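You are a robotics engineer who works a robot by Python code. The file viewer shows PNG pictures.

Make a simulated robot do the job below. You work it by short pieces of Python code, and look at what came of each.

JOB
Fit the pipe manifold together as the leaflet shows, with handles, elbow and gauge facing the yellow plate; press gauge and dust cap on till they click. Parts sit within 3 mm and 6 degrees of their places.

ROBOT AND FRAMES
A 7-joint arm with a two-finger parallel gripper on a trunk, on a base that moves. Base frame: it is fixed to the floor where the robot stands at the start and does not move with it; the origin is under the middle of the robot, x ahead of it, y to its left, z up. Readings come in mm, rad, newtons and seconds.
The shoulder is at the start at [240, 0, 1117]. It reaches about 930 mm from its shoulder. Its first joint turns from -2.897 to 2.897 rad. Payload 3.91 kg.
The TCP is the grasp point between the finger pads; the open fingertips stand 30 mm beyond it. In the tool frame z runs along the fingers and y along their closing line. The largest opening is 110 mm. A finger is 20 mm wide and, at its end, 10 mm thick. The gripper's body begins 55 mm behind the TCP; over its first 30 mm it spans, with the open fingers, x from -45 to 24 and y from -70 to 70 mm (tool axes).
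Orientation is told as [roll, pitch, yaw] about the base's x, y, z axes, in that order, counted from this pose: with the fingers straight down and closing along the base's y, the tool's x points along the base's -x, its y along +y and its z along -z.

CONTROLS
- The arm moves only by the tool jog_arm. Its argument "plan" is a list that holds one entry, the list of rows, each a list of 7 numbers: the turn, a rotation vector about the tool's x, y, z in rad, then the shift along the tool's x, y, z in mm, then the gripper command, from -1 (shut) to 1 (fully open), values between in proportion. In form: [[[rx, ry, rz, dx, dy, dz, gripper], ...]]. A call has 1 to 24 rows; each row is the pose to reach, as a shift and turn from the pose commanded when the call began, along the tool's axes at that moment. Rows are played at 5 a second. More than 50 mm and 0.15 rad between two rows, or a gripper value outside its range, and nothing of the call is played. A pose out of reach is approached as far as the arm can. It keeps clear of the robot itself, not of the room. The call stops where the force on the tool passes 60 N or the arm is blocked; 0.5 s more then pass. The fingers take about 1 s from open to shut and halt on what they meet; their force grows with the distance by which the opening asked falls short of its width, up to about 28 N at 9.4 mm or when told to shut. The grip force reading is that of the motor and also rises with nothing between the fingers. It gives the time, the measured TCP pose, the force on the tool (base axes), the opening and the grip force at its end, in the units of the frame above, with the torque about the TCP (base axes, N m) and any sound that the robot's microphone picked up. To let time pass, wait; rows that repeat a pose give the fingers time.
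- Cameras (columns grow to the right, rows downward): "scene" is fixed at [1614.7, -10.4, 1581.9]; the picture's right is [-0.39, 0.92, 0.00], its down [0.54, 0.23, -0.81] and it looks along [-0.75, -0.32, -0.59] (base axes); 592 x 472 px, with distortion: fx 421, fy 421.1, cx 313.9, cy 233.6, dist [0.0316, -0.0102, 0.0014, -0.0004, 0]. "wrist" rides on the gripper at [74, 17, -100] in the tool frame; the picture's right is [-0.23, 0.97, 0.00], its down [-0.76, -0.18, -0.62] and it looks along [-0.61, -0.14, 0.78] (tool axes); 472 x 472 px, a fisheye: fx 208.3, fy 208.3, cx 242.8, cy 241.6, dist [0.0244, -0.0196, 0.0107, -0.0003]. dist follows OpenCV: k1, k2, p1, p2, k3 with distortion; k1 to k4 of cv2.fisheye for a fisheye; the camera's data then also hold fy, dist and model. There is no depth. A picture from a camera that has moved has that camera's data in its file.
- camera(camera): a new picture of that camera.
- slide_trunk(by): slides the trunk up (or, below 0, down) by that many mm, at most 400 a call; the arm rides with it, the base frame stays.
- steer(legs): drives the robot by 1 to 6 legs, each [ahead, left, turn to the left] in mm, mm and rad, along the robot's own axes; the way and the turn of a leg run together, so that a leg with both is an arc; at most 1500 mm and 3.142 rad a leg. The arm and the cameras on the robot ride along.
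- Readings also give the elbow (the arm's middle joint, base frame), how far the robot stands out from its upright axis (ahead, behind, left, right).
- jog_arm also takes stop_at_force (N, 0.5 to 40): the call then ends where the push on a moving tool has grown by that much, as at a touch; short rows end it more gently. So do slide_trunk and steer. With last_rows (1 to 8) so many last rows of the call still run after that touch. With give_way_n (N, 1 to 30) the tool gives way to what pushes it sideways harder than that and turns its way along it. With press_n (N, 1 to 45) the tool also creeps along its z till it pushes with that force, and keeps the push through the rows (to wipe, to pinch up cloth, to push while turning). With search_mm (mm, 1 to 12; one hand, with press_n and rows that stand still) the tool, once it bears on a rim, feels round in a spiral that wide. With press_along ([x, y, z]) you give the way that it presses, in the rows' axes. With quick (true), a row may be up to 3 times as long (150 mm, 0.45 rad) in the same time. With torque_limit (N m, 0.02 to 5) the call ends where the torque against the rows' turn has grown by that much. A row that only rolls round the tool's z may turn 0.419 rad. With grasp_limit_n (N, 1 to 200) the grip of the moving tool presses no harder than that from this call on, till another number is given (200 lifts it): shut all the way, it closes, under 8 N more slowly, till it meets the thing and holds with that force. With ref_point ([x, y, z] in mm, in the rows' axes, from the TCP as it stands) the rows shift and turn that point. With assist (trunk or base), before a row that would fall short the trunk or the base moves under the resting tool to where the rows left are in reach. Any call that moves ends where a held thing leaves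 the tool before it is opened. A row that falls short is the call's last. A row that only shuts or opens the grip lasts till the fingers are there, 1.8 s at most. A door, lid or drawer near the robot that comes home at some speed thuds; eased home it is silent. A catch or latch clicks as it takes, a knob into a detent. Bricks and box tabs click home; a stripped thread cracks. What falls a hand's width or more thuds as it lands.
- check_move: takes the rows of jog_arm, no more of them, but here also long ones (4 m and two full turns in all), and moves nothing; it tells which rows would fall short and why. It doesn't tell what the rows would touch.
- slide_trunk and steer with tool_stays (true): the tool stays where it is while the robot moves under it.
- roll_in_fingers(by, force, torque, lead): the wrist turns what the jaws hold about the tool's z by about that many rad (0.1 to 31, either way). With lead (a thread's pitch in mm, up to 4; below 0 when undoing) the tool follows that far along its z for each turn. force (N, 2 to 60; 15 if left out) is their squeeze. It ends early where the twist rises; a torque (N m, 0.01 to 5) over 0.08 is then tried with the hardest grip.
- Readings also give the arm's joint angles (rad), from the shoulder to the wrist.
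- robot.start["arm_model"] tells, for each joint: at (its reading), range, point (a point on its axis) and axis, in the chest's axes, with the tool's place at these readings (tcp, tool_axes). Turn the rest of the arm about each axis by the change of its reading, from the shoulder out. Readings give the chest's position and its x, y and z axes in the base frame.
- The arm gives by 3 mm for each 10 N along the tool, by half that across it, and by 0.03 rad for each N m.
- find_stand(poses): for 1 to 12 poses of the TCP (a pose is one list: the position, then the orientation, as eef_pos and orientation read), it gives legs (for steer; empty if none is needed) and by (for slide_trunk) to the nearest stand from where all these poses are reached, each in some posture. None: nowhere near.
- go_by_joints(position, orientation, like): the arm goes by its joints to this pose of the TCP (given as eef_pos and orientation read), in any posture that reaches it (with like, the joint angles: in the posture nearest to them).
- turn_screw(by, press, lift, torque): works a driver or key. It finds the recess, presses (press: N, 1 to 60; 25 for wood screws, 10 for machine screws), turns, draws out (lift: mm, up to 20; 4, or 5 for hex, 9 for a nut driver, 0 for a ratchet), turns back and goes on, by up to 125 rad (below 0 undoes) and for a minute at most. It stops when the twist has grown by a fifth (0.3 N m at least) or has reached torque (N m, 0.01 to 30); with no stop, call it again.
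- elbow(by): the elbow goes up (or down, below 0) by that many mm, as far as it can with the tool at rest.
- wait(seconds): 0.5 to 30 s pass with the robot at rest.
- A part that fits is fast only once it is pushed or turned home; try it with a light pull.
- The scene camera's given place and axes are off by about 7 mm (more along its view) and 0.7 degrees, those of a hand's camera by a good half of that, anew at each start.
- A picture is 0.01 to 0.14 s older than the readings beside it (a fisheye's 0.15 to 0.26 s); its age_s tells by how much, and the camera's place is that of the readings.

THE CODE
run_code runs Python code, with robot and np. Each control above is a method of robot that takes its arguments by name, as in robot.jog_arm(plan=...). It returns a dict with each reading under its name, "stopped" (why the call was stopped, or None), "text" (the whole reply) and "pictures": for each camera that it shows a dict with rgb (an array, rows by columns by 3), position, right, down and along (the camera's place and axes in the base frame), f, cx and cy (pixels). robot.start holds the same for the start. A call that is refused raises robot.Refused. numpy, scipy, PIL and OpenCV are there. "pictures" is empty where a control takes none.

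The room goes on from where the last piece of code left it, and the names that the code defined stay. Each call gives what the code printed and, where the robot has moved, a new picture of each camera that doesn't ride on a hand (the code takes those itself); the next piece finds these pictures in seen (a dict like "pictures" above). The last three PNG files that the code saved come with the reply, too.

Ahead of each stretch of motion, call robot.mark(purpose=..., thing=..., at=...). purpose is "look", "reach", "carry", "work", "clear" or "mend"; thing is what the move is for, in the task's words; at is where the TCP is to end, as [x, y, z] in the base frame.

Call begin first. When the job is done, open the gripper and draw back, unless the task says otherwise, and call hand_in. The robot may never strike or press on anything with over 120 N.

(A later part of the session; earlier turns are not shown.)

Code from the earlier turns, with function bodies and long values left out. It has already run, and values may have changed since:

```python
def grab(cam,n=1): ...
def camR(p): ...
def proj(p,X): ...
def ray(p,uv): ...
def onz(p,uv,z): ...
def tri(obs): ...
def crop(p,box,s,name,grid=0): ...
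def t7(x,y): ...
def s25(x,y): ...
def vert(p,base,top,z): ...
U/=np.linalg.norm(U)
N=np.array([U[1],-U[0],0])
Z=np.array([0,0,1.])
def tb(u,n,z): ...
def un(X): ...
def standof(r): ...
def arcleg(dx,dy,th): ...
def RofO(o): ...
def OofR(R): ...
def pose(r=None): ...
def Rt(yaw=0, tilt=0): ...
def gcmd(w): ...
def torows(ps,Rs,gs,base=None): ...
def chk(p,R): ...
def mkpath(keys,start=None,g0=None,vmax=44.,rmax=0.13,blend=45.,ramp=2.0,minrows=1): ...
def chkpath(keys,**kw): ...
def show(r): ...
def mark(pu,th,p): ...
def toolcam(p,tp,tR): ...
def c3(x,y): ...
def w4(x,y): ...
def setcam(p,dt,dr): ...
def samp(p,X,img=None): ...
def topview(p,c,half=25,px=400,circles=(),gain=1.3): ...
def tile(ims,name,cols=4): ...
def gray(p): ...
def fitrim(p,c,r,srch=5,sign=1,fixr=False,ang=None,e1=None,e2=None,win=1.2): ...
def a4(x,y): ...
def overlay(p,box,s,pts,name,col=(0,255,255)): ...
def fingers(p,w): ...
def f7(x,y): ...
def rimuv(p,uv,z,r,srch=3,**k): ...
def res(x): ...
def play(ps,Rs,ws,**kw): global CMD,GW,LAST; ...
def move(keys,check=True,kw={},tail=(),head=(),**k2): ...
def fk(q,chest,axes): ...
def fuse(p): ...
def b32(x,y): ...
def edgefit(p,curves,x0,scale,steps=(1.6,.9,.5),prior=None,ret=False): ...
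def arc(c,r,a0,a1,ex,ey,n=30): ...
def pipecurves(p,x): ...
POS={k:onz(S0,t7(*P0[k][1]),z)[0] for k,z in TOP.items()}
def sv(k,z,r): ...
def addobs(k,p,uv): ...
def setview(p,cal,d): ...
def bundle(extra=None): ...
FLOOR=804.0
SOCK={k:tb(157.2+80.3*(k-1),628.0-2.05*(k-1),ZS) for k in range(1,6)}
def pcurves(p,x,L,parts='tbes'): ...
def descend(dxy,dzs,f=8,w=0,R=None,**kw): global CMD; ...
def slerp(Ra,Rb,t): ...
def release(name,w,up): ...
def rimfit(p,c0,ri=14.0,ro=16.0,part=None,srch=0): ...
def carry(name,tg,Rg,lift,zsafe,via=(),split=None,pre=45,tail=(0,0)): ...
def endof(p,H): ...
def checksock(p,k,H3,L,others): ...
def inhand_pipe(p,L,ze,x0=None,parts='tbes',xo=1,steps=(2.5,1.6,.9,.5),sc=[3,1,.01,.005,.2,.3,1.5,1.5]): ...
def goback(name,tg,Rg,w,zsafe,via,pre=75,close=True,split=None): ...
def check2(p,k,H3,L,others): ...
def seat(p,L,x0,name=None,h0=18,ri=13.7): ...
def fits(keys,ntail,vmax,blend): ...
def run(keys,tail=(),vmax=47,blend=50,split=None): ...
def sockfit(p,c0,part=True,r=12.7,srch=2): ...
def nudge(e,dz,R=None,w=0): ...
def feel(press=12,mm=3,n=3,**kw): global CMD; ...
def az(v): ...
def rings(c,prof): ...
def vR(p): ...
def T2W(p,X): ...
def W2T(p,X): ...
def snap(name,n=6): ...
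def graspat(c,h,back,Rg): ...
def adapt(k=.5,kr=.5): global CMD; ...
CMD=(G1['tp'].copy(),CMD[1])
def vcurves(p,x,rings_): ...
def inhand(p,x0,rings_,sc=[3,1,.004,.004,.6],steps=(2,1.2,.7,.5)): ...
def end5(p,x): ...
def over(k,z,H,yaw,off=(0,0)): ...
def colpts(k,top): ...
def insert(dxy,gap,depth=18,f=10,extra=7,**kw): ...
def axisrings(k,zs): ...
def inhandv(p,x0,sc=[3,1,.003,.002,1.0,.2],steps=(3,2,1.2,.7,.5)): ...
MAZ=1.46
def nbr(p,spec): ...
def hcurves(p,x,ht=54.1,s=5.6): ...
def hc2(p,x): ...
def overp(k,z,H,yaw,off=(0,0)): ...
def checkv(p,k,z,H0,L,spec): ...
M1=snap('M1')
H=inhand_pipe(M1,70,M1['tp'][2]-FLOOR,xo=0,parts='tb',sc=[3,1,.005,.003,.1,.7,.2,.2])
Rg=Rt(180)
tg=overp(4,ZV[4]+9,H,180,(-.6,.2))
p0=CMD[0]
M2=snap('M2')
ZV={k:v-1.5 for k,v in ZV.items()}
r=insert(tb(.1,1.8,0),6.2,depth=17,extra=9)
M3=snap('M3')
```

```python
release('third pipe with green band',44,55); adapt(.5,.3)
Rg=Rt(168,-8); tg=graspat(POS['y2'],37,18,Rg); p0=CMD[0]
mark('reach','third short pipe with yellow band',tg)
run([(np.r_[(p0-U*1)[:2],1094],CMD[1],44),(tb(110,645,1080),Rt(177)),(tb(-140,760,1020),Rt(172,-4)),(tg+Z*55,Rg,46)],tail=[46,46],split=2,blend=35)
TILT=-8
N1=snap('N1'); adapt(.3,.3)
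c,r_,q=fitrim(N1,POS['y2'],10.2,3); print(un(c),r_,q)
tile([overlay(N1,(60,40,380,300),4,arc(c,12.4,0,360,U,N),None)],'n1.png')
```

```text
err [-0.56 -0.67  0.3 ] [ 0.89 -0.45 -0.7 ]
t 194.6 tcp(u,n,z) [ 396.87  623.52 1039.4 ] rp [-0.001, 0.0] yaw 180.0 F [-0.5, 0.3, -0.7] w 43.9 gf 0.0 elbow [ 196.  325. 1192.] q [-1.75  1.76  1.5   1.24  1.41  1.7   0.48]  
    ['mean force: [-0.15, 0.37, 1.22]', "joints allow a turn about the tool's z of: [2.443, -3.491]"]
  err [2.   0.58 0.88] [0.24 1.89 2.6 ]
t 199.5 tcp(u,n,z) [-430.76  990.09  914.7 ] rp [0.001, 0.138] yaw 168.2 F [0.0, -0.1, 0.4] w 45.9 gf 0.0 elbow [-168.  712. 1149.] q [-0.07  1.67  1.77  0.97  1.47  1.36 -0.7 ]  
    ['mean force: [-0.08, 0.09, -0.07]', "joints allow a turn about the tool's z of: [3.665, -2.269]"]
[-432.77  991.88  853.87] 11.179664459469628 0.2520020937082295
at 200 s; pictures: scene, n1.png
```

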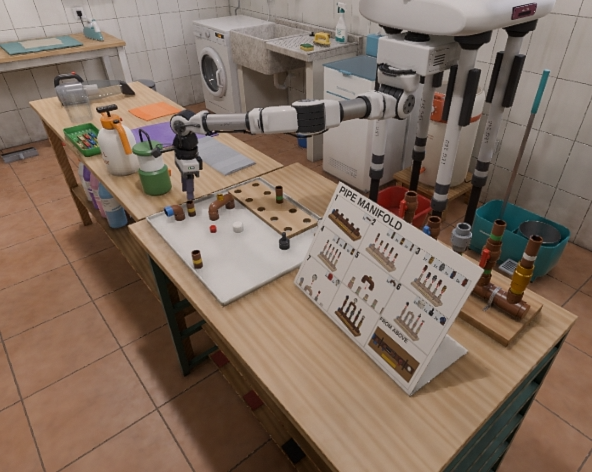

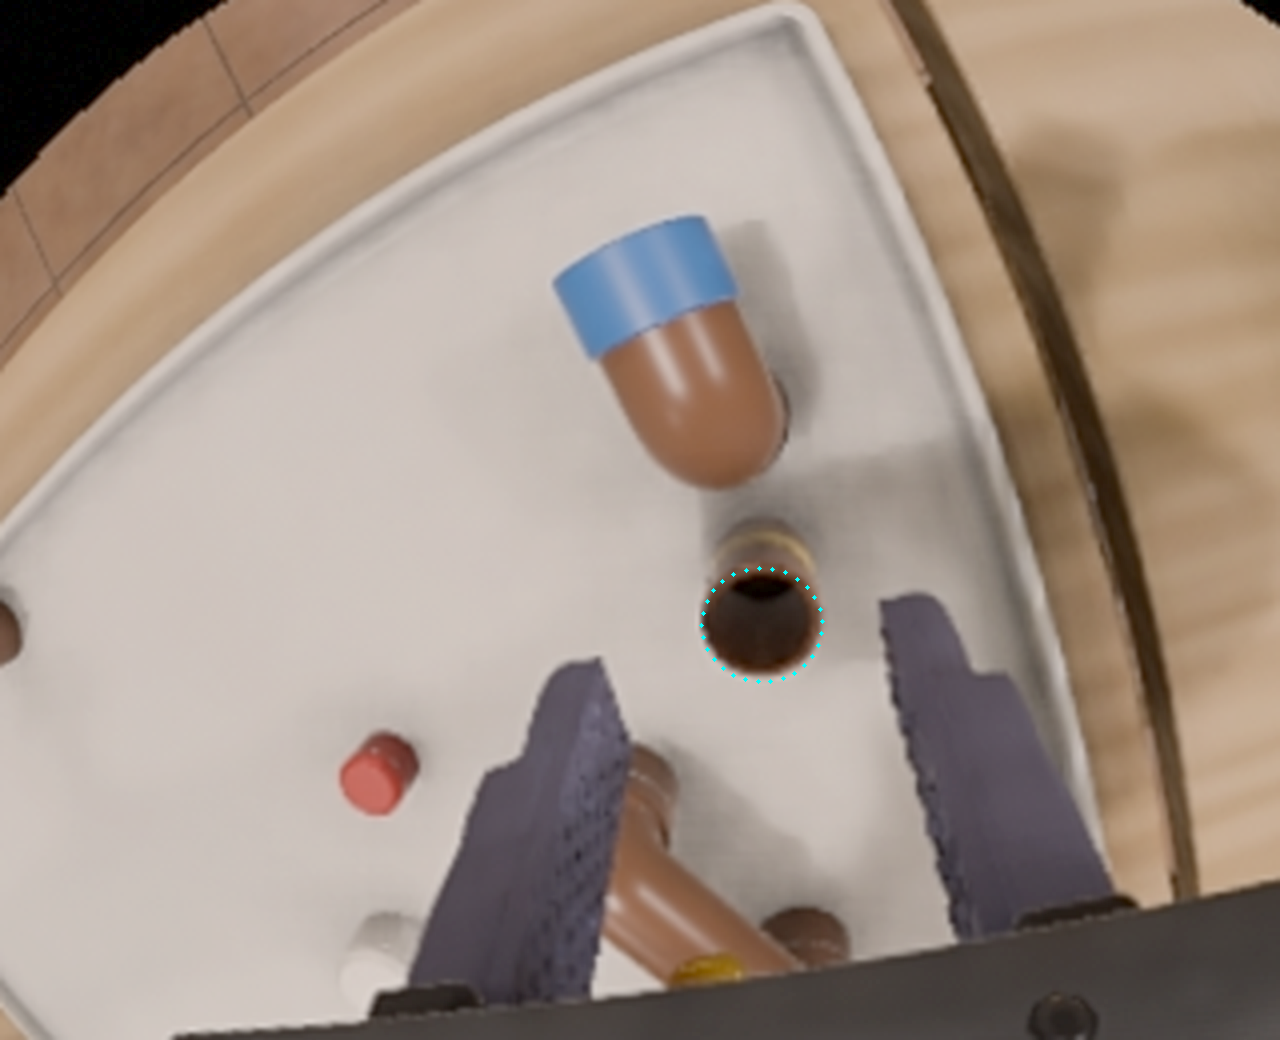

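```python
tg=graspat((c+POS['y2'])/2,37,18,Rg)+.4*(CMD[0]-N1['tp'])
move([(tg,Rg,46)],vmax=24,tail=[46,0])
N2=snap('N2'); adapt(.3,.3)
e0=W2T(N2,np.r_[c[:2],FLOOR]); print(e0)
H=inhand_pipe(N2,50,e0[2],xo=e0[0],parts='tbe',sc=[3,1,.003,.003,.1,.7,.2,.2],steps=(2,1.2,.7,.5))
_=overlay(N2,(170,130,320,280),6,np.concatenate(pcurves(N2,H,50,'tbe')),'n2.png')
```

```text
err [ 1.18 -0.2   0.92] [-1.15  1.73  4.47]
t 201.6 tcp(u,n,z) [-431.97  989.25  859.9 ] rp [0.002, 0.139] yaw 168.3 F [-0.4, -1.1, 0.0] w 23.9 gf 28.4 elbow [-170.  710. 1119.] q [-0.05  1.6   1.8   0.95  1.5   1.29 -0.71]  
    ['mean force: [-0.08, -0.16, -0.12]', "joints allow a turn about the tool's z of: [3.665, -2.269]"]
[ 2.93 -0.21 56.02]
in hand [2.502, -0.272, 0.001, -0.001, 12.339, 55.854, 18.97, 31.468] 0.11
at 202 s; pictures: scene, n2.png
```

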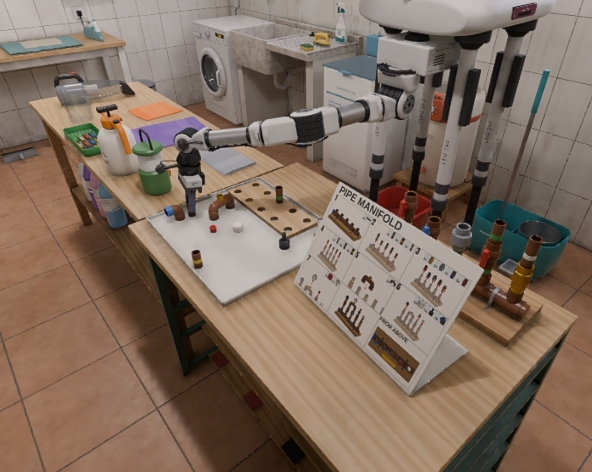

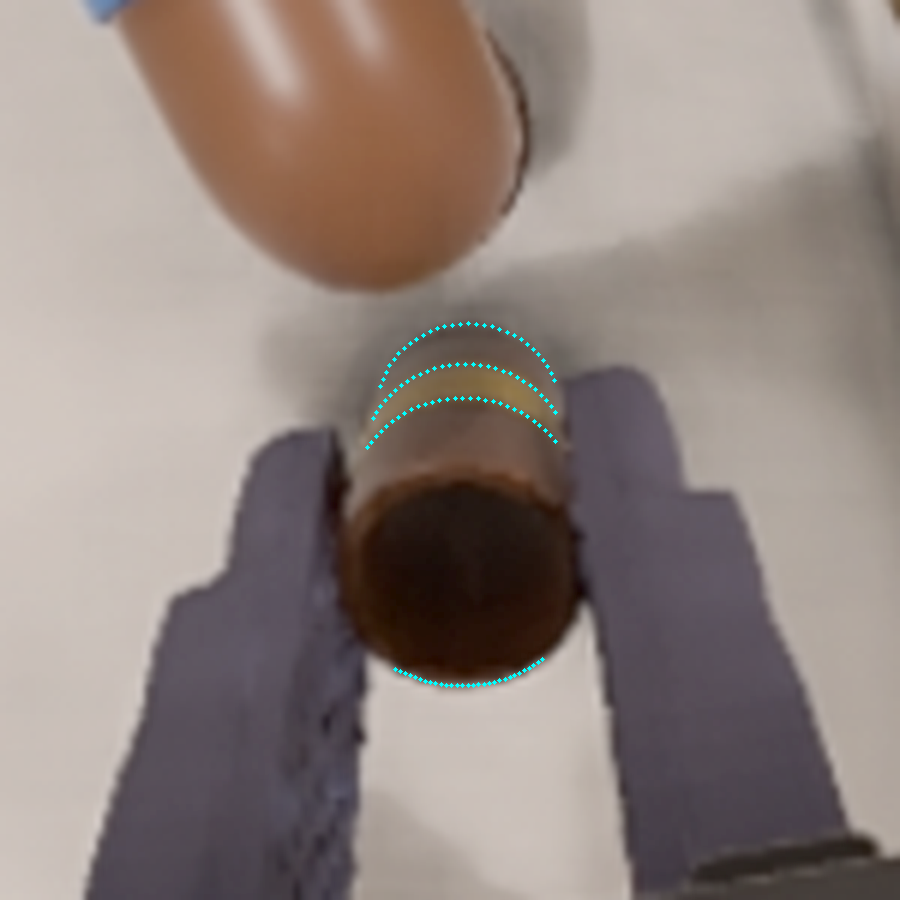

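```python
Rg=Rt(180,TILT); tg=overp(3,ZV[3]+10,H,180,(-.6,.6))
mark('carry','third short pipe with yellow band',tg-Z*27); p0=CMD[0]
run([(p0+Z*105,CMD[1]),(tb(-130,760,1060),Rt(173,TILT)),(tb(100,645,1092),Rt(178,TILT)),(np.r_[(tg-U*6)[:2],1092],Rg),(tg,Rg)],tail=[0,0],split=3)
N3=snap('N3')
ZQ={1:ZV[1]+33,2:ZV[2]+53,3:ZV[3]+33,4:ZV[4]+53,5:ZV[5]+73}
H3=checkv(N3,3,ZV[3],H,50,[(1,ZV[1],12.9),(2,ZV[2],12.9),(4,ZQ[4],10.2)])
```

```text
err [-2.26  0.04 -2.55] [ 6.03 -1.25 -6.87]
t 206.5 tcp(u,n,z) [ 314.67  622.04 1053.4 ] rp [-0.006, 0.138] yaw 179.6 F [0.6, -1.3, 0.6] w 23.9 gf 27.9 elbow [ 198.  264. 1161.] q [-1.91  1.65  1.3   1.64  1.44  1.7   0.24]  
    ['mean force: [0.18, 0.36, -0.45]', "joints allow a turn about the tool's z of: [2.618, -3.316]"]
in hand [2.739, -0.198, 0.001, -0.002, 12.348, 55.282, 18.953, 31.502] 0.12
col 1 [0.41 0.38] 12.46 0.1
col 2 [0.23 1.05] 12.89 0.12
col 4 [-0.29  1.9 ] 10.06 0.08
own [-1.55  0.77] 0.25
end (as gripped) [-2.55  0.93  7.11] (refit) [-2.63  1.17  7.68]
at 207 s; pictures: scene, chk52.png
```

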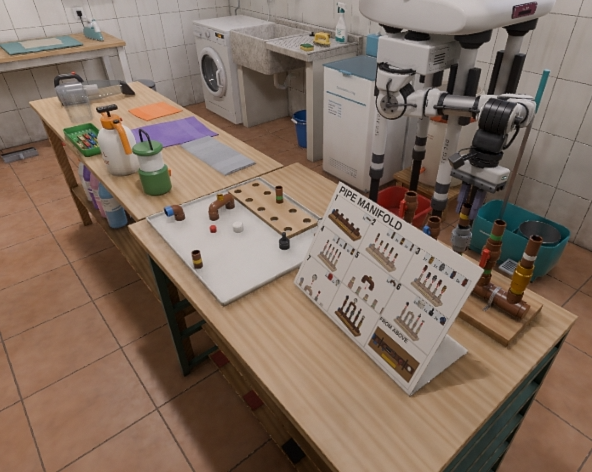

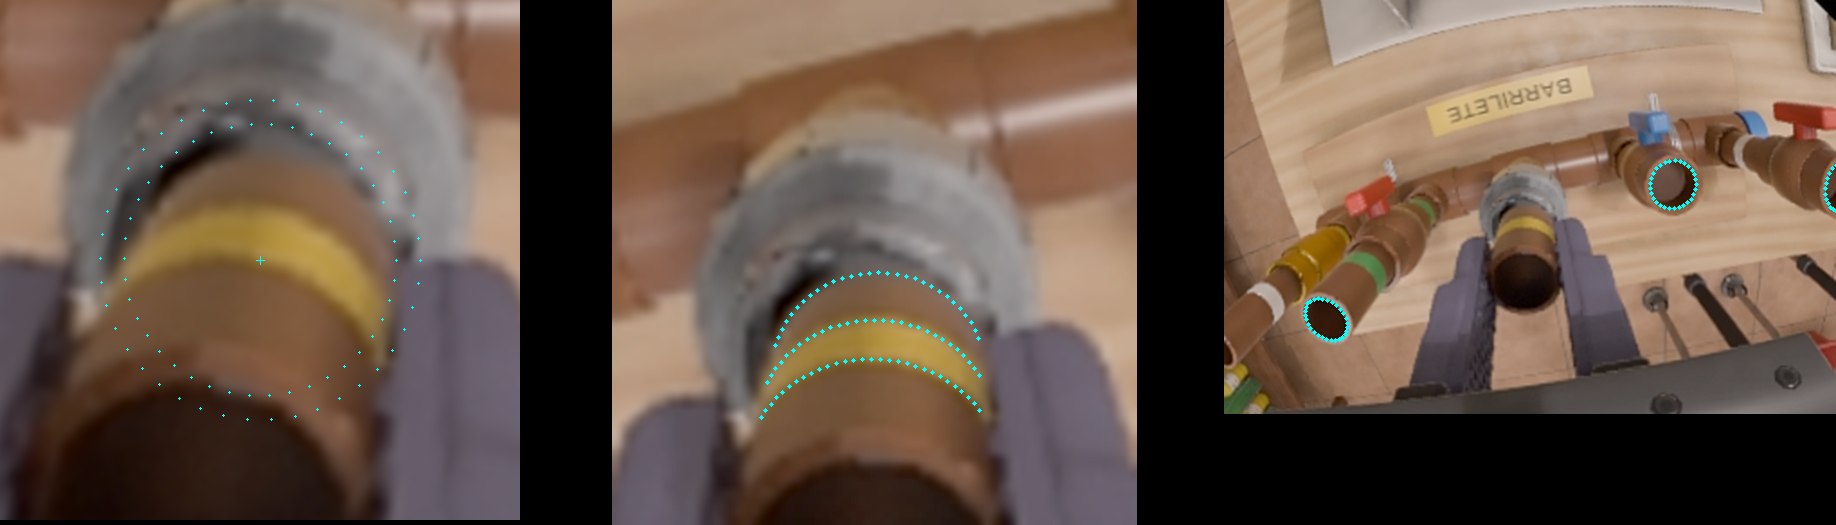

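```python
r=insert(tb(1.9,.1,0),7.2,depth=17,extra=9)
print('depth',ZV[3]-(r['eef_pos'][2]-H[5]),r['wrist_torque'])
N4=snap('N4')
_=overlay(N4,(160,130,380,290),5,[],'n4.png')
```

```text
t 209.6 tcp(u,n,z) [ 319.46  623.54 1029.2 ] rp [-0.005, 0.138] yaw 179.6 F [0.0, -0.2, 1.9] w 23.9 gf 28.0 elbow [ 194.  264. 1148.] q [-1.91  1.62  1.33  1.64  1.48  1.67  0.25] STOP stopped in row 13: the force on the tool changed by as much as was asked; the commanded pose now lies on the row's line, as far along as the tool got
    ["joints allow a turn about the tool's z of: [2.618, -3.316]", "stopped in row 13: the force on the tool changed by as much as was asked; the commanded pose now lies on the row's line, as far along as the tool got"]
depth 16.754398708390113 [-0.05, -0.02, -0.02]
at 210 s; pictures: scene, n4.png
```

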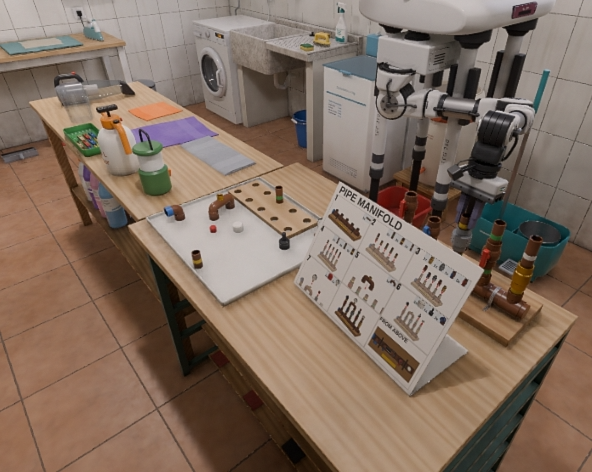

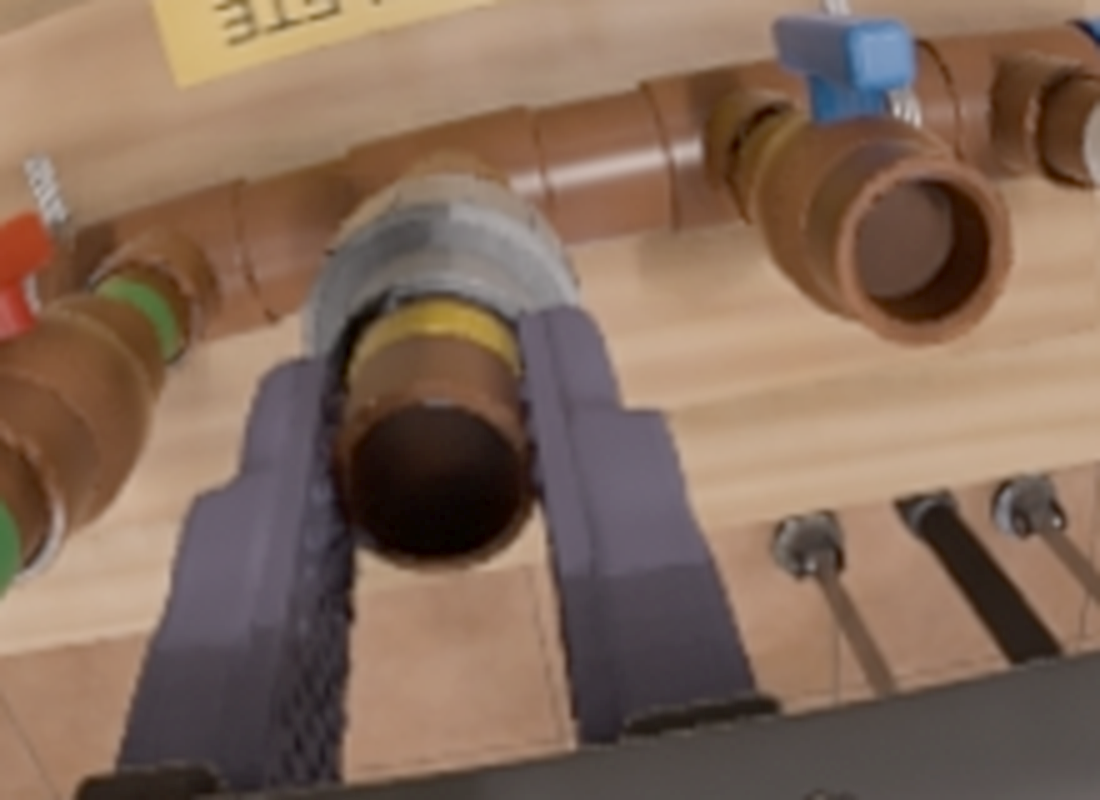

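```python
release('third short pipe with yellow band',44,50); adapt(.5,.3)
Rg=Rt(120); tg=POS['g2']-Z*5; p0=CMD[0]
mark('reach','last pipe with green band',tg)
run([(np.r_[p0[:2],1080],CMD[1],44),(tb(110,645,1075),Rt(170,-4)),(tb(-70,710,1025),Rt(142)),(tg+Z*90,Rg,46),(tg,Rg,46)],tail=[46,0],split=3,blend=35)
TILT=0
O1=snap('O1'); adapt(.3,.3)
H=inhand_pipe(O1,70,O1['tp'][2]-FLOOR,xo=0,parts='tb',sc=[3,1,.005,.003,.1,.7,.2,.2])
_=overlay(O1,(140,120,340,290),5,np.concatenate(pcurves(O1,H,70,'tb')),'o1.png')
```

```text
err [ 1.15 -1.51 -2.2 ] [ 1.17  0.11 -1.56]
t 210.6 tcp(u,n,z) [ 319.98  620.59 1027.  ] rp [-0.001, 0.139] yaw 179.9 F [-0.1, -0.5, 0.1] w 43.8 gf 0.0 elbow [ 195.  265. 1147.] q [-1.92  1.61  1.34  1.64  1.48  1.67  0.25]  
    ['mean force: [-0.23, 0.08, 1.12]', "joints allow a turn about the tool's z of: [2.618, -3.316]"]
  err [-2.4   0.58 -1.41] [-0.89 -2.05  0.5 ]
t 215.7 tcp(u,n,z) [-295.75  735.99  868.4 ] rp [-0.002, 0.001] yaw 120.0 F [-0.3, 0.4, -0.3] w 24.0 gf 27.8 elbow [  47.  650. 1152.] q [-0.69  1.68  1.77  2.12  1.58  1.35 -0.38]  
    ['mean force: [-0.07, 0.0, -0.33]', "joints allow a turn about the tool's z of: [3.316, -2.618]"]
in hand [-2.99, -0.116, 0.0, 0.001, 12.294, 65.071, 28.962, 41.355] 0.08
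at 216 s; pictures: scene, o1.png
```

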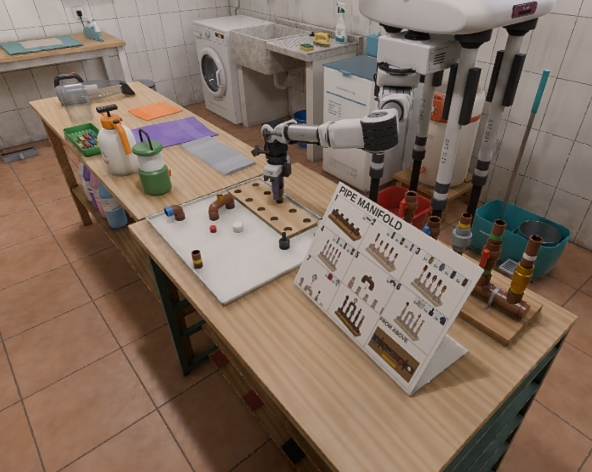

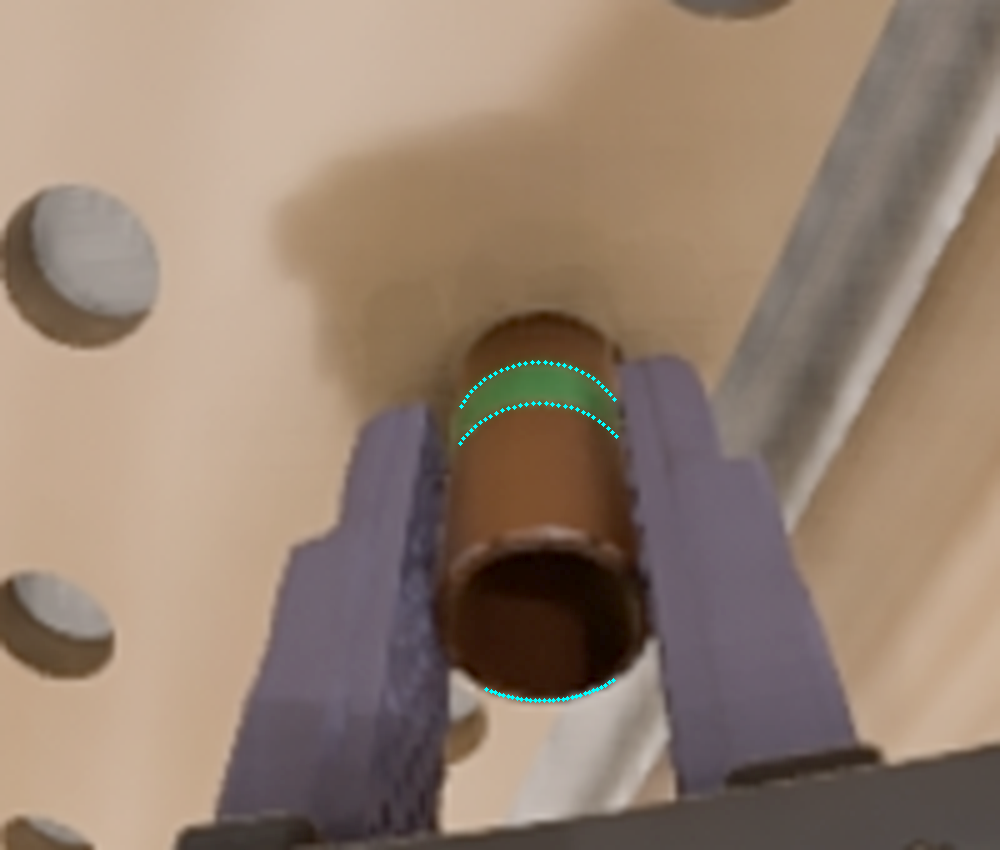

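```python
Rg=Rt(180); tg=overp(2,ZV[2]+10,H,180,(-.4,.6))
mark('carry','last pipe with green band',tg-Z*27); p0=CMD[0]
run([(p0+Z*125,CMD[1]),(tb(-60,712,1080),Rt(146)),(tb(100,645,1101),Rt(172)),(np.r_[(tg-U*3)[:2],1101],Rg),(tg,Rg)],tail=[0,0],split=3)
O2=snap('O2')
H3=checkv(O2,2,ZV[2],H,70,[(1,ZV[1],12.9),(3,ZQ[3],10.2),(4,ZQ[4],10.2)])
```

```text
err [-1.93  1.69  2.13] [ 2.27  4.46 -5.7 ]
t 220.0 tcp(u,n,z) [ 235.06  631.23 1047.3 ] rp [0.0, -0.005] yaw 179.7 F [0.0, 0.6, -0.5] w 23.7 gf 28.2 elbow [ 192.  277. 1197.] q [-1.89  1.77  1.39  1.82  1.33  1.7   0.03]  
    ['mean force: [0.15, -0.07, -0.39]', "joints allow a turn about the tool's z of: [2.967, -1.92]"]
in hand [-3.151, -0.368, -0.001, 0.002, 12.303, 65.623, 29.038, 41.303] 0.11
col 1 [-1.35 -0.25] 12.76 0.11
col 3 [0.56 1.19] 9.95 0.07
col 4 [0.83 1.9 ] 10.01 0.13
own [-1.52 -0.12] 0.11
end (as gripped) [-1.4   1.16 11.71] (refit) [-1.15  1.   11.16]
at 220 s; pictures: scene, chk55.png
```

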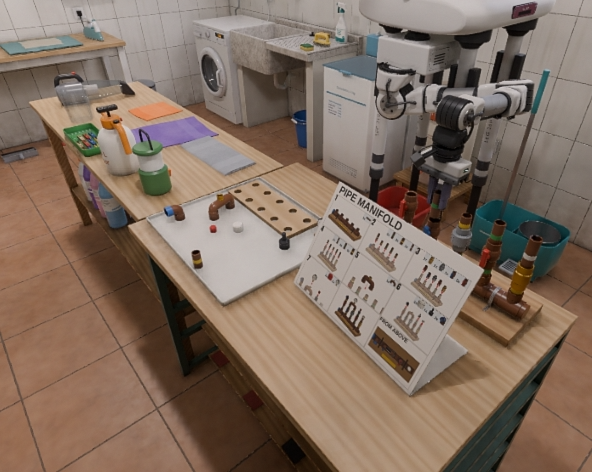

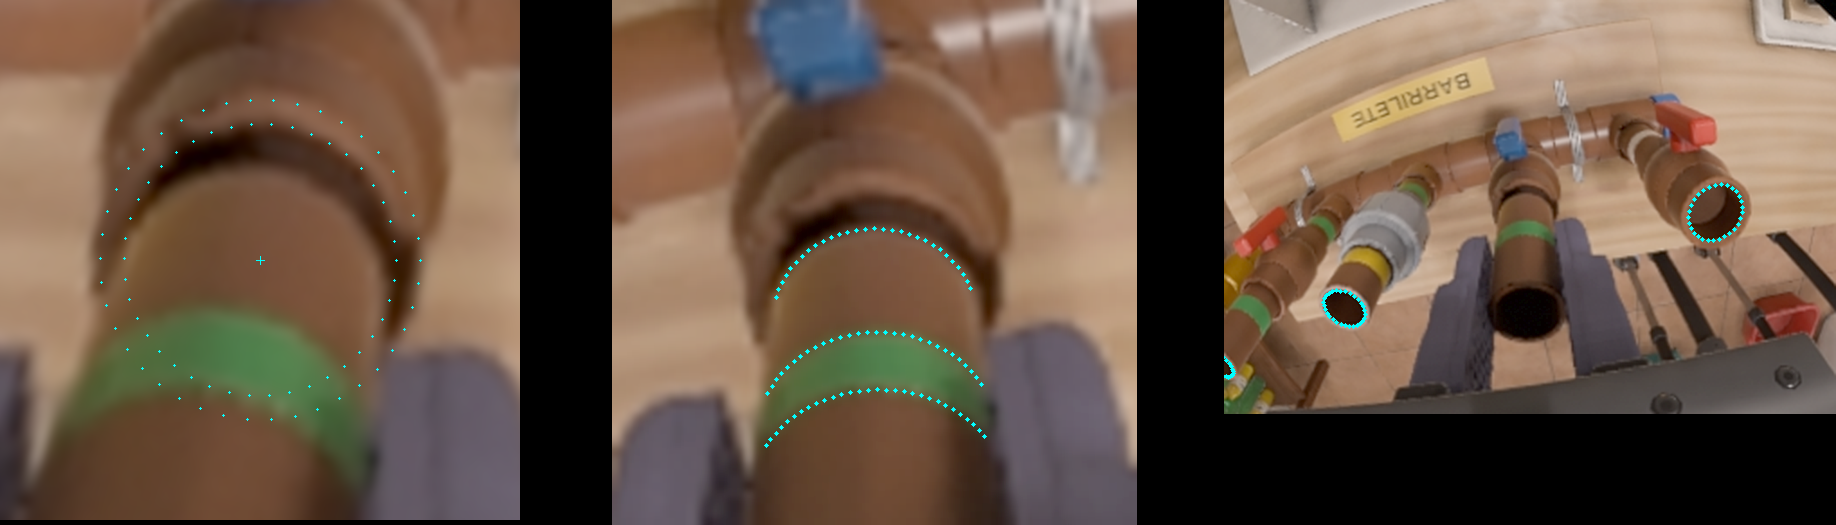

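```python
r=insert(tb(.2,-.7,0),11,depth=17,extra=9)
print('depth',ZV[2]-(r['eef_pos'][2]-H[5]),r['wrist_torque'])
O3=snap('O3')
tile([seat(O3,70,H.copy()),overlay(O3,(80,110,420,290),3.5,[],None)],'o3.png',1)
```

```text
t 222.9 tcp(u,n,z) [ 236.08  631.27 1019.8 ] rp [-0.002, -0.008] yaw 179.7 F [-0.2, 0.2, 2.5] w 23.7 gf 27.7 elbow [ 196.  275. 1186.] q [-1.89  1.74  1.44  1.84  1.38  1.67  0.02] STOP stopped in row 12: the force on the tool changed by as much as was asked; the commanded pose now lies on the row's line, as far along as the tool got
    ["joints allow a turn about the tool's z of: [2.967, -2.618]", "stopped in row 12: the force on the tool changed by as much as was asked; the commanded pose now lies on the row's line, as far along as the tool got"]
depth 15.371474220622417 [0.01, 0.06, 0.04]
in hand [-3.661, 0.49, -0.001, 0.027, 12.321, 66.62, 29.007, 41.308] 0.1
rim over end [16.85]
at 223 s; pictures: scene, o3.png
```

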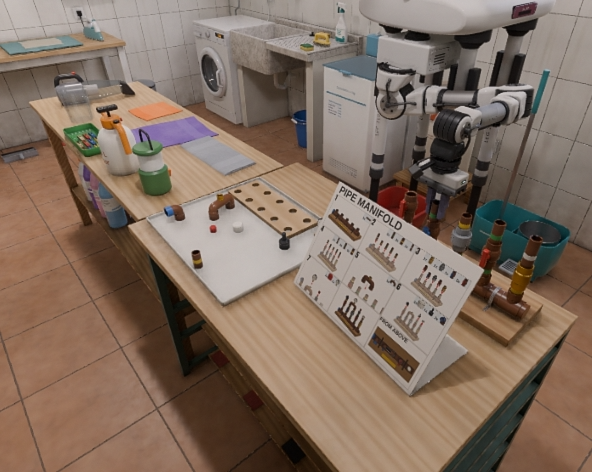

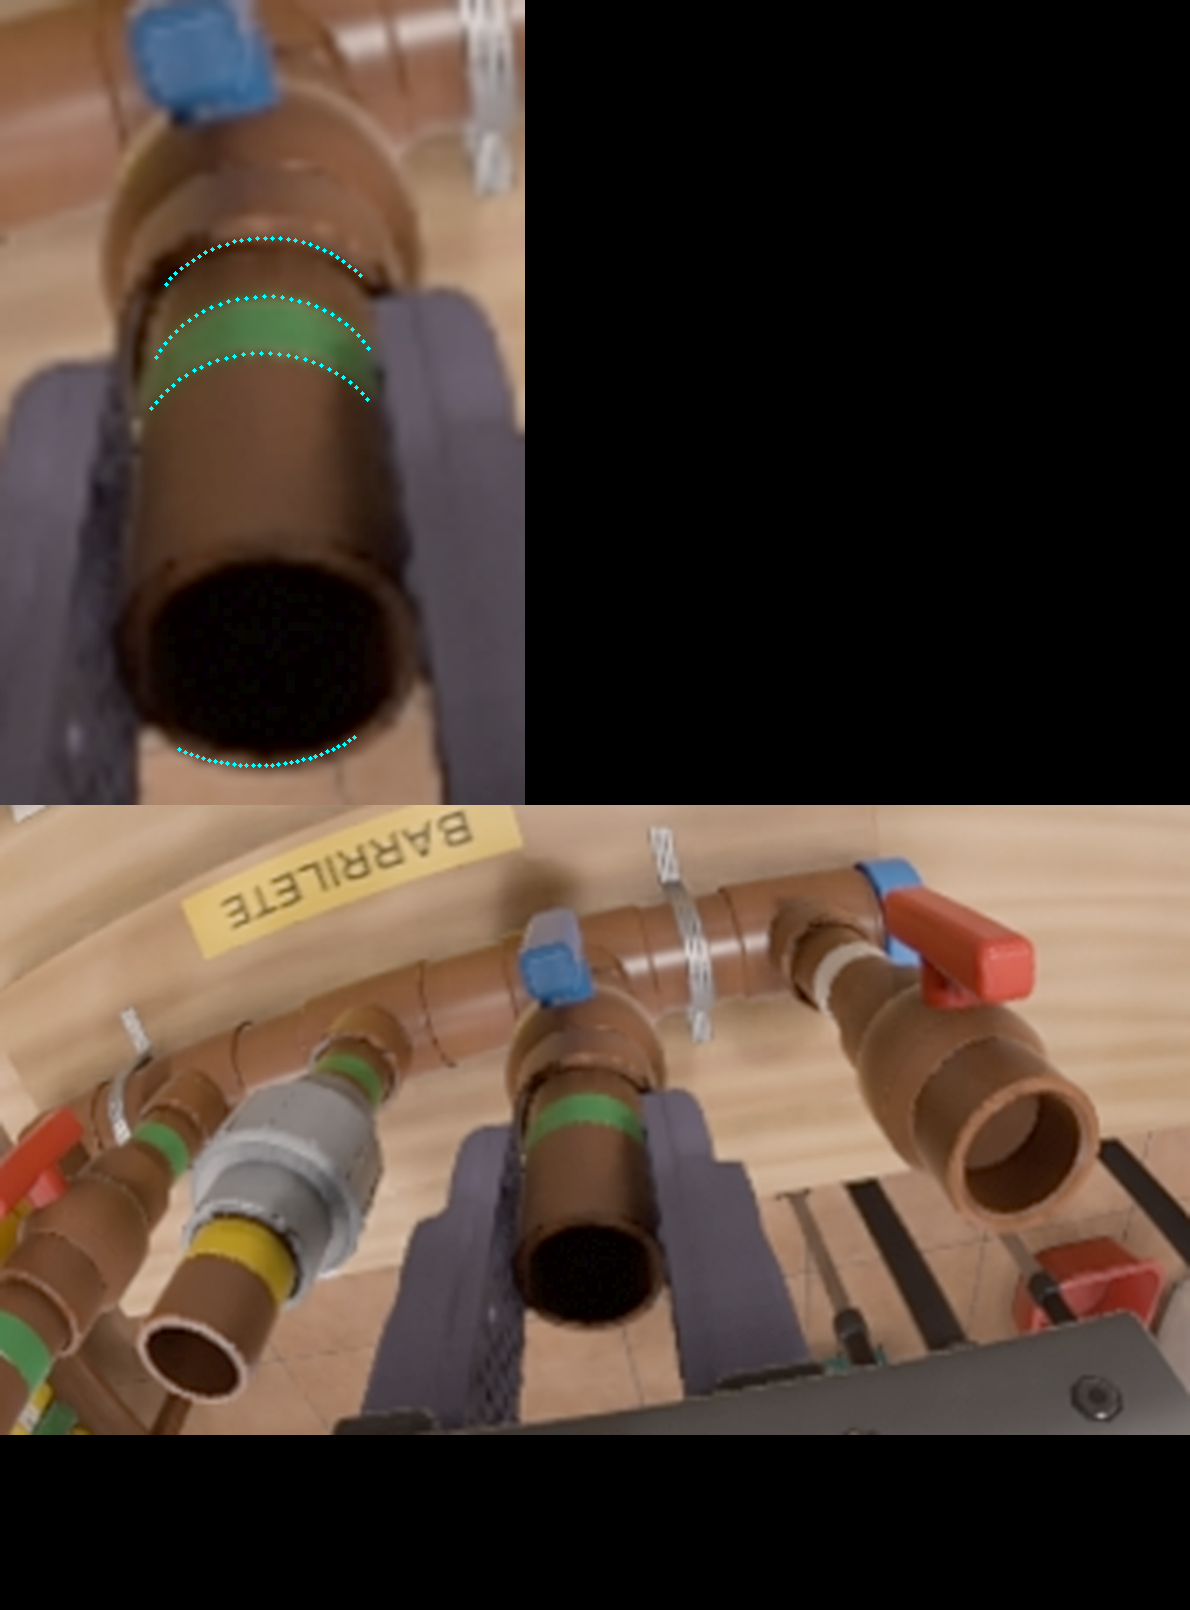

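```python
def handle_az(p,k,ztop,c=None,a0=MAZ,show=None):
    c=np.r_[SOCK[k][:2],0] if c is None else c
    def cv(x):
        a=np.radians(x[0]); d=N*np.cos(a)+U*np.sin(a); t=U*np.cos(a)-N*np.sin(a); hc=np.r_[c[:2],ztop-11.5]+d*(32+x[1])
        return [np.array([hc+sg*5.6*t+d*k for k in np.linspace(-3.5,3.5,14)]) for sg in (-1,1)]+[np.array([hc+sg*5.6*d+t*k for k in np.linspace(-3.5,3.5,14)]) for sg in (-1,1)]
    x,q=edgefit(p,cv,np.array([a0,0.]),[10,1],steps=(1.5,1,.7,.5)); print('col',k,'handle off by deg',round(x[0]-MAZ,1),round(x[1],1),round(q,2))
    return topview(p,np.r_[c[:2],ztop-11]+N*18,36,450,[(np.r_[c[:2],0]+32*(N*np.cos(np.radians(x[0]))+U*np.sin(np.radians(x[0]))),5.6),(c,16)])
c1=fitrim(O3,np.r_[SOCK[1][:2],ZV[1]],12.9,3)[0]; print(un(c1-SOCK[1]))
ims=[handle_az(O3,1,ZV[1],c1),handle_az(O3,2,ZV[2],endof(O3,H)),handle_az(M3,4,ZV[4],T2W(M3,[-.8,-.2,67]))]
tile(ims,'hd.png')
release('last pipe with green band',44,55); adapt(.5,.3)
Rg=Rt(180,-17); tg=graspat(POS['y4'],39,19,Rg); p0=CMD[0]
mark('reach','last short pipe with yellow band',tg)
run([(np.r_[p0[:2],1076],CMD[1],44),(tb(100,645,1072),Rt(180,-2)),(tb(-125,770,1020),Rt(180,-8)),(tg+Z*50,Rg,46)],tail=[46,46],split=2,blend=35)
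TILT=-17
P1=snap('P1'); adapt(.3,.3)
c,r_,q=fitrim(P1,POS['y4'],10.5,4); print(un(c),r_,q)
tile([overlay(P1,(60,100,380,300),4,arc(c,12.4,0,360,U,N),None)],'p1.png')
```

```text
[ -2.07  -1.71 119.3 ]
col 1 handle off by deg -2.5 -0.5 0.2
col 2 handle off by deg 0.2 0.1 0.23
col 4 handle off by deg 1.9 -1.6 0.2
  err [ 0.02  2.21 -2.3 ] [-1.78  0.91 -3.7 ]
t 223.6 tcp(u,n,z) [ 237.2   631.04 1017.5 ] rp [0.002, 0.0] yaw 179.8 F [0.2, 0.4, 0.7] w 43.4 gf 0.0 elbow [ 194.  272. 1185.] q [-1.89  1.73  1.43  1.84  1.38  1.66  0.03]  
    ['mean force: [-0.32, -0.15, 1.28]', "joints allow a turn about the tool's z of: [2.967, -2.618]"]
  err [ 0.16 -0.85 -0.37] [0.81 3.74 3.01]
t 228.1 tcp(u,n,z) [-183.44 1097.04  910.8 ] rp [0.001, 0.293] yaw 180.2 F [-0.4, 0.6, 0.5] w 44.6 gf 0.1 elbow [ -61.  700. 1133.] q [-0.37  1.62  1.75  0.82  1.54  1.22 -0.48]  
    ['mean force: [0.27, -0.29, -0.16]', "joints allow a turn about the tool's z of: [3.491, -2.443]"]
[-183.1  1101.01  853.65] 11.221547561718065 0.2440988040444539
at 228 s; pictures: scene, hd.png, p1.png
```

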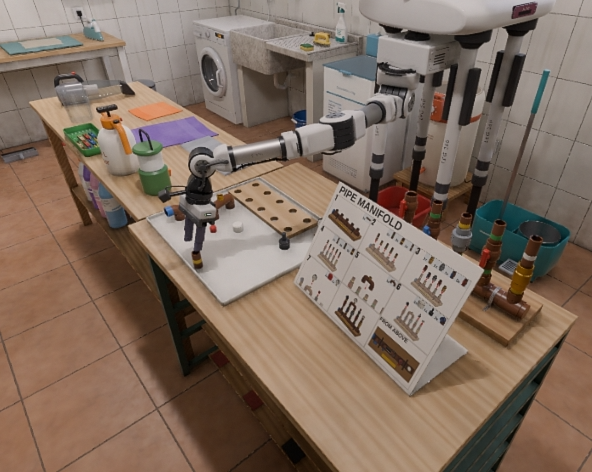

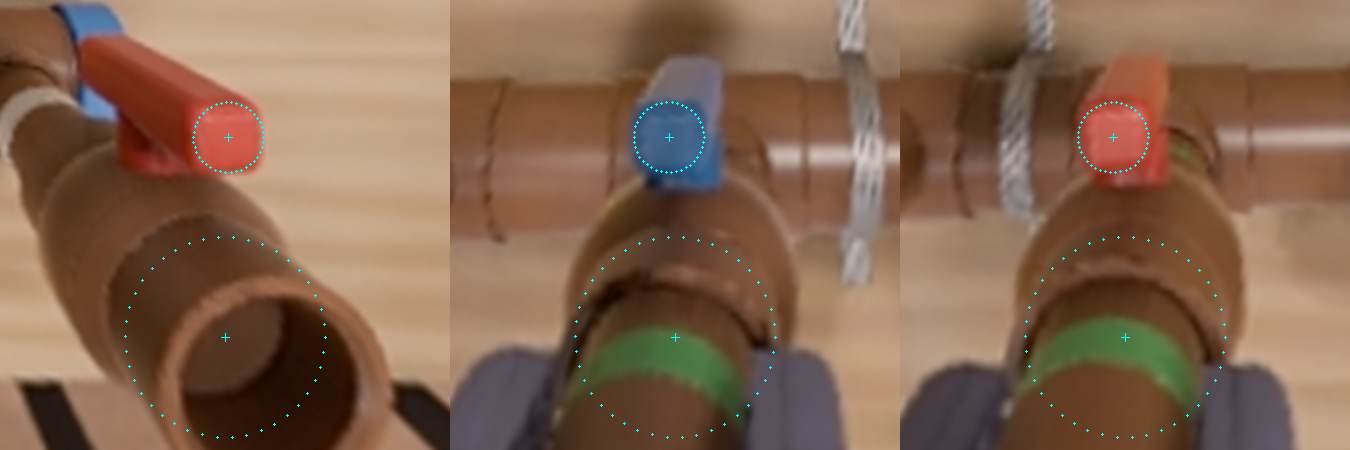

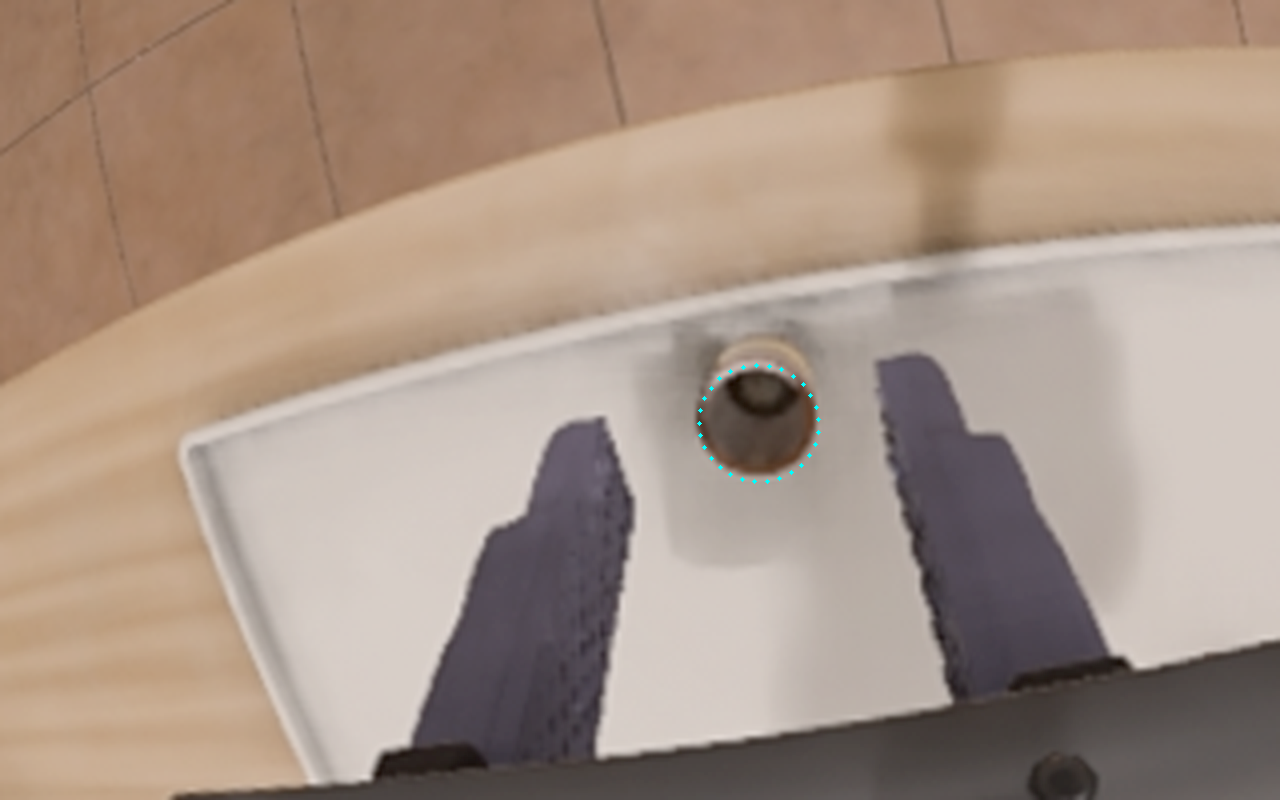

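```python
tg=graspat(.7*c+.3*POS['y4'],39,19,Rg)+.4*(CMD[0]-P1['tp'])
move([(tg,Rg,46)],vmax=24,tail=[46,0])
P2=snap('P2'); adapt(.3,.3)
e0=W2T(P2,np.r_[c[:2],FLOOR]); print(e0)
H=inhand_pipe(P2,50,e0[2],xo=e0[0],parts='tb',sc=[3,1,.002,.002,.1,.7,.2,.2],steps=(2,1.2,.7,.5))
_=overlay(P2,(170,130,320,280),6,np.concatenate(pcurves(P2,H,50,'tbe')),'p2.png')
```

```text
err [ 1.14  0.97 -0.1 ] [-1.44 -0.73  2.01]
t 230.1 tcp(u,n,z) [-182.1  1097.49  860.9 ] rp [0.001, 0.298] yaw 180.1 F [0.0, 0.9, 0.8] w 23.5 gf 28.5 elbow [ -64.  699. 1112.] q [-0.35  1.56  1.78  0.79  1.57  1.15 -0.48]  
    ['mean force: [-0.45, -0.05, -0.18]', "joints allow a turn about the tool's z of: [3.491, -2.443]"]
[ 3.95  0.52 56.6 ]
in hand [4.539, -0.18, -0.0, -0.001, 12.42, 56.522, 19.086, 19.496] 0.15
at 230 s; pictures: scene, p2.png
```

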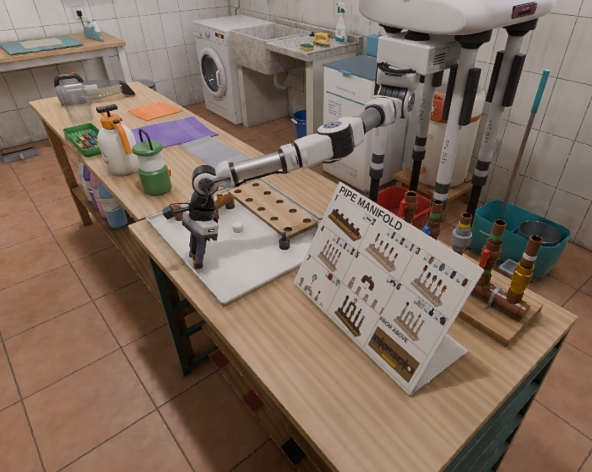

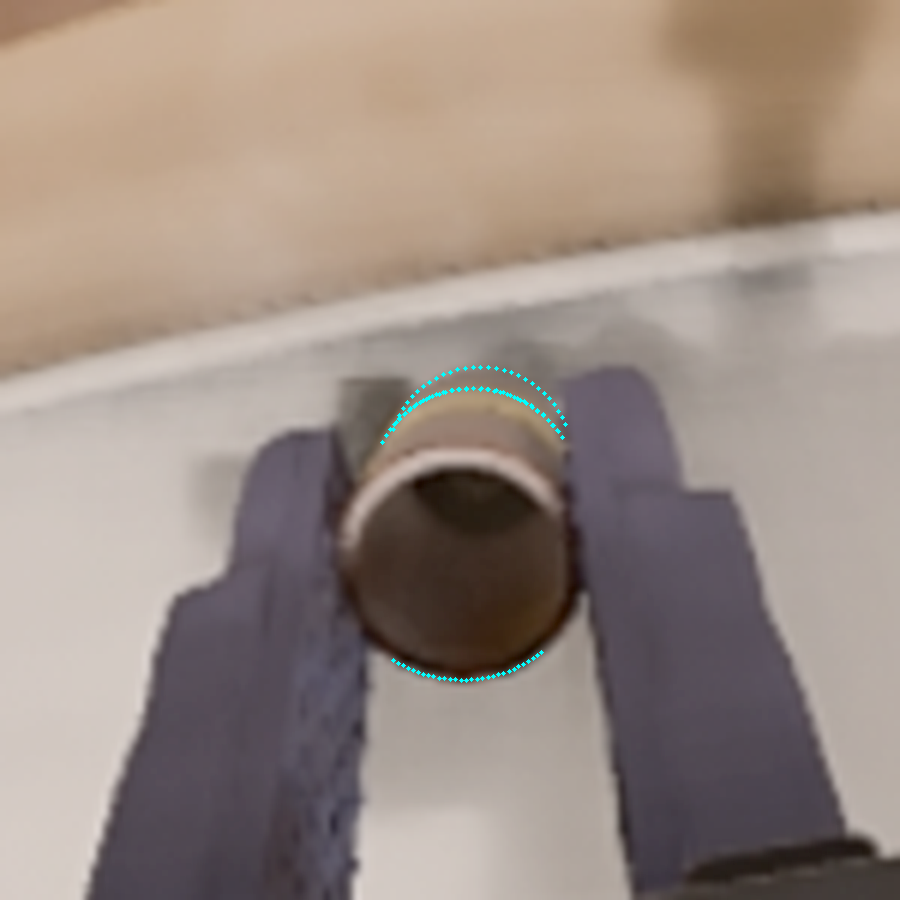

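```python
H[7]=31.3
Rg=Rt(180,TILT); tg=overp(1,ZV[1]+11,H,180,(-.8,-.4))
mark('carry','last short pipe with yellow band',tg-Z*28); p0=CMD[0]
run([(p0+Z*90,CMD[1]),(tb(-130,790,1050),Rg),(tb(10,685,1105),Rg),(np.r_[(tg-U*6)[:2],1112],Rg),(tg,Rg)],tail=[0,0],split=3)
P3=snap('P3')
H3=checkv(P3,1,ZV[1],H,50,[(2,ZQ[2],10.2),(3,ZQ[3],10.2)])
```

```text
err [ 0.63 -0.26  0.88] [ 0.27 -1.59  1.6 ]
t 234.4 tcp(u,n,z) [ 156.85  622.8  1078.5 ] rp [-0.001, 0.298] yaw 180.1 F [-0.3, -0.2, 0.1] w 23.5 gf 27.9 elbow [ 183.  221. 1158.] q [-2.03  1.62  1.17  2.15  1.35  1.59 -0.18]  
    ['mean force: [0.3, 0.35, -0.6]', "joints allow a turn about the tool's z of: [3.142, -0.175]"]
in hand [4.53, -0.311, 0.0, -0.001, 12.421, 56.435, 19.072, 31.338] 0.19
col 2 [1.55 0.26] 10.13 0.1
col 3 [3.15 0.57] 10.18 0.08
own [0.32 0.16] 0.11
end (as gripped) [-0.88 -0.63 11.27] (refit) [-0.75 -0.64 11.36]
at 234 s; pictures: scene, chk59.png
```

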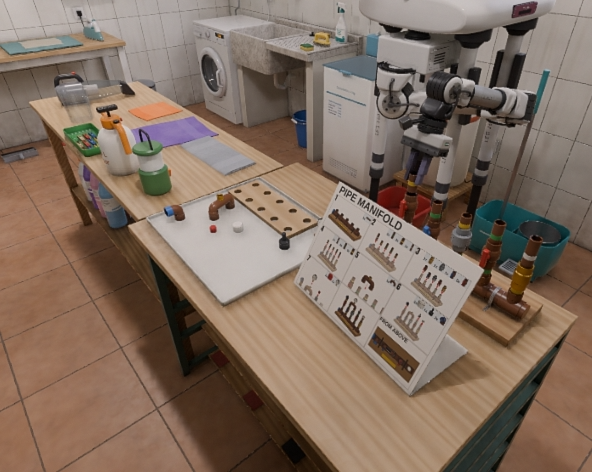

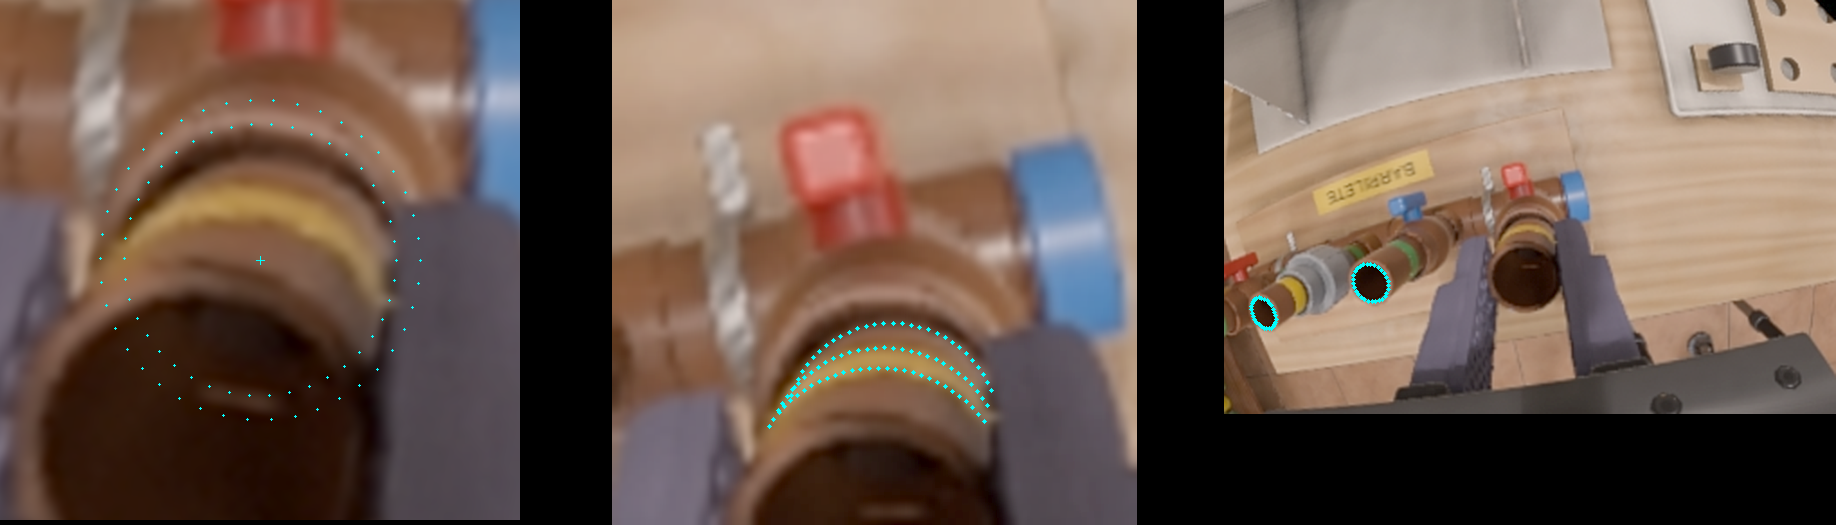

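```python
r=insert(tb(.8,.7,0),9.5,depth=17,extra=10)
print('depth',ZV[1]-(r['eef_pos'][2]-H[5]),r['wrist_torque'])
P4=snap('P4')
_=overlay(P4,(80,130,340,290),5,[],'p4.png')
```

```text
t 237.5 tcp(u,n,z) [ 156.68  624.9  1049.7 ] rp [-0.001, 0.298] yaw 180.1 F [-0.8, 0.5, 3.3] w 23.5 gf 28.1 elbow [ 186.  223. 1135.] q [-2.04  1.57  1.22  2.18  1.42  1.57 -0.18] STOP stopped in row 13: the force on the tool changed by as much as was asked; the commanded pose now lies on the row's line, as far along as the tool got
    ["joints allow a turn about the tool's z of: [3.142, -0.349]", "stopped in row 13: the force on the tool changed by as much as was asked; the commanded pose now lies on the row's line, as far along as the tool got"]
depth 16.922202196894887 [0.03, 0.04, -0.04]
at 237 s; pictures: scene, p4.png
```

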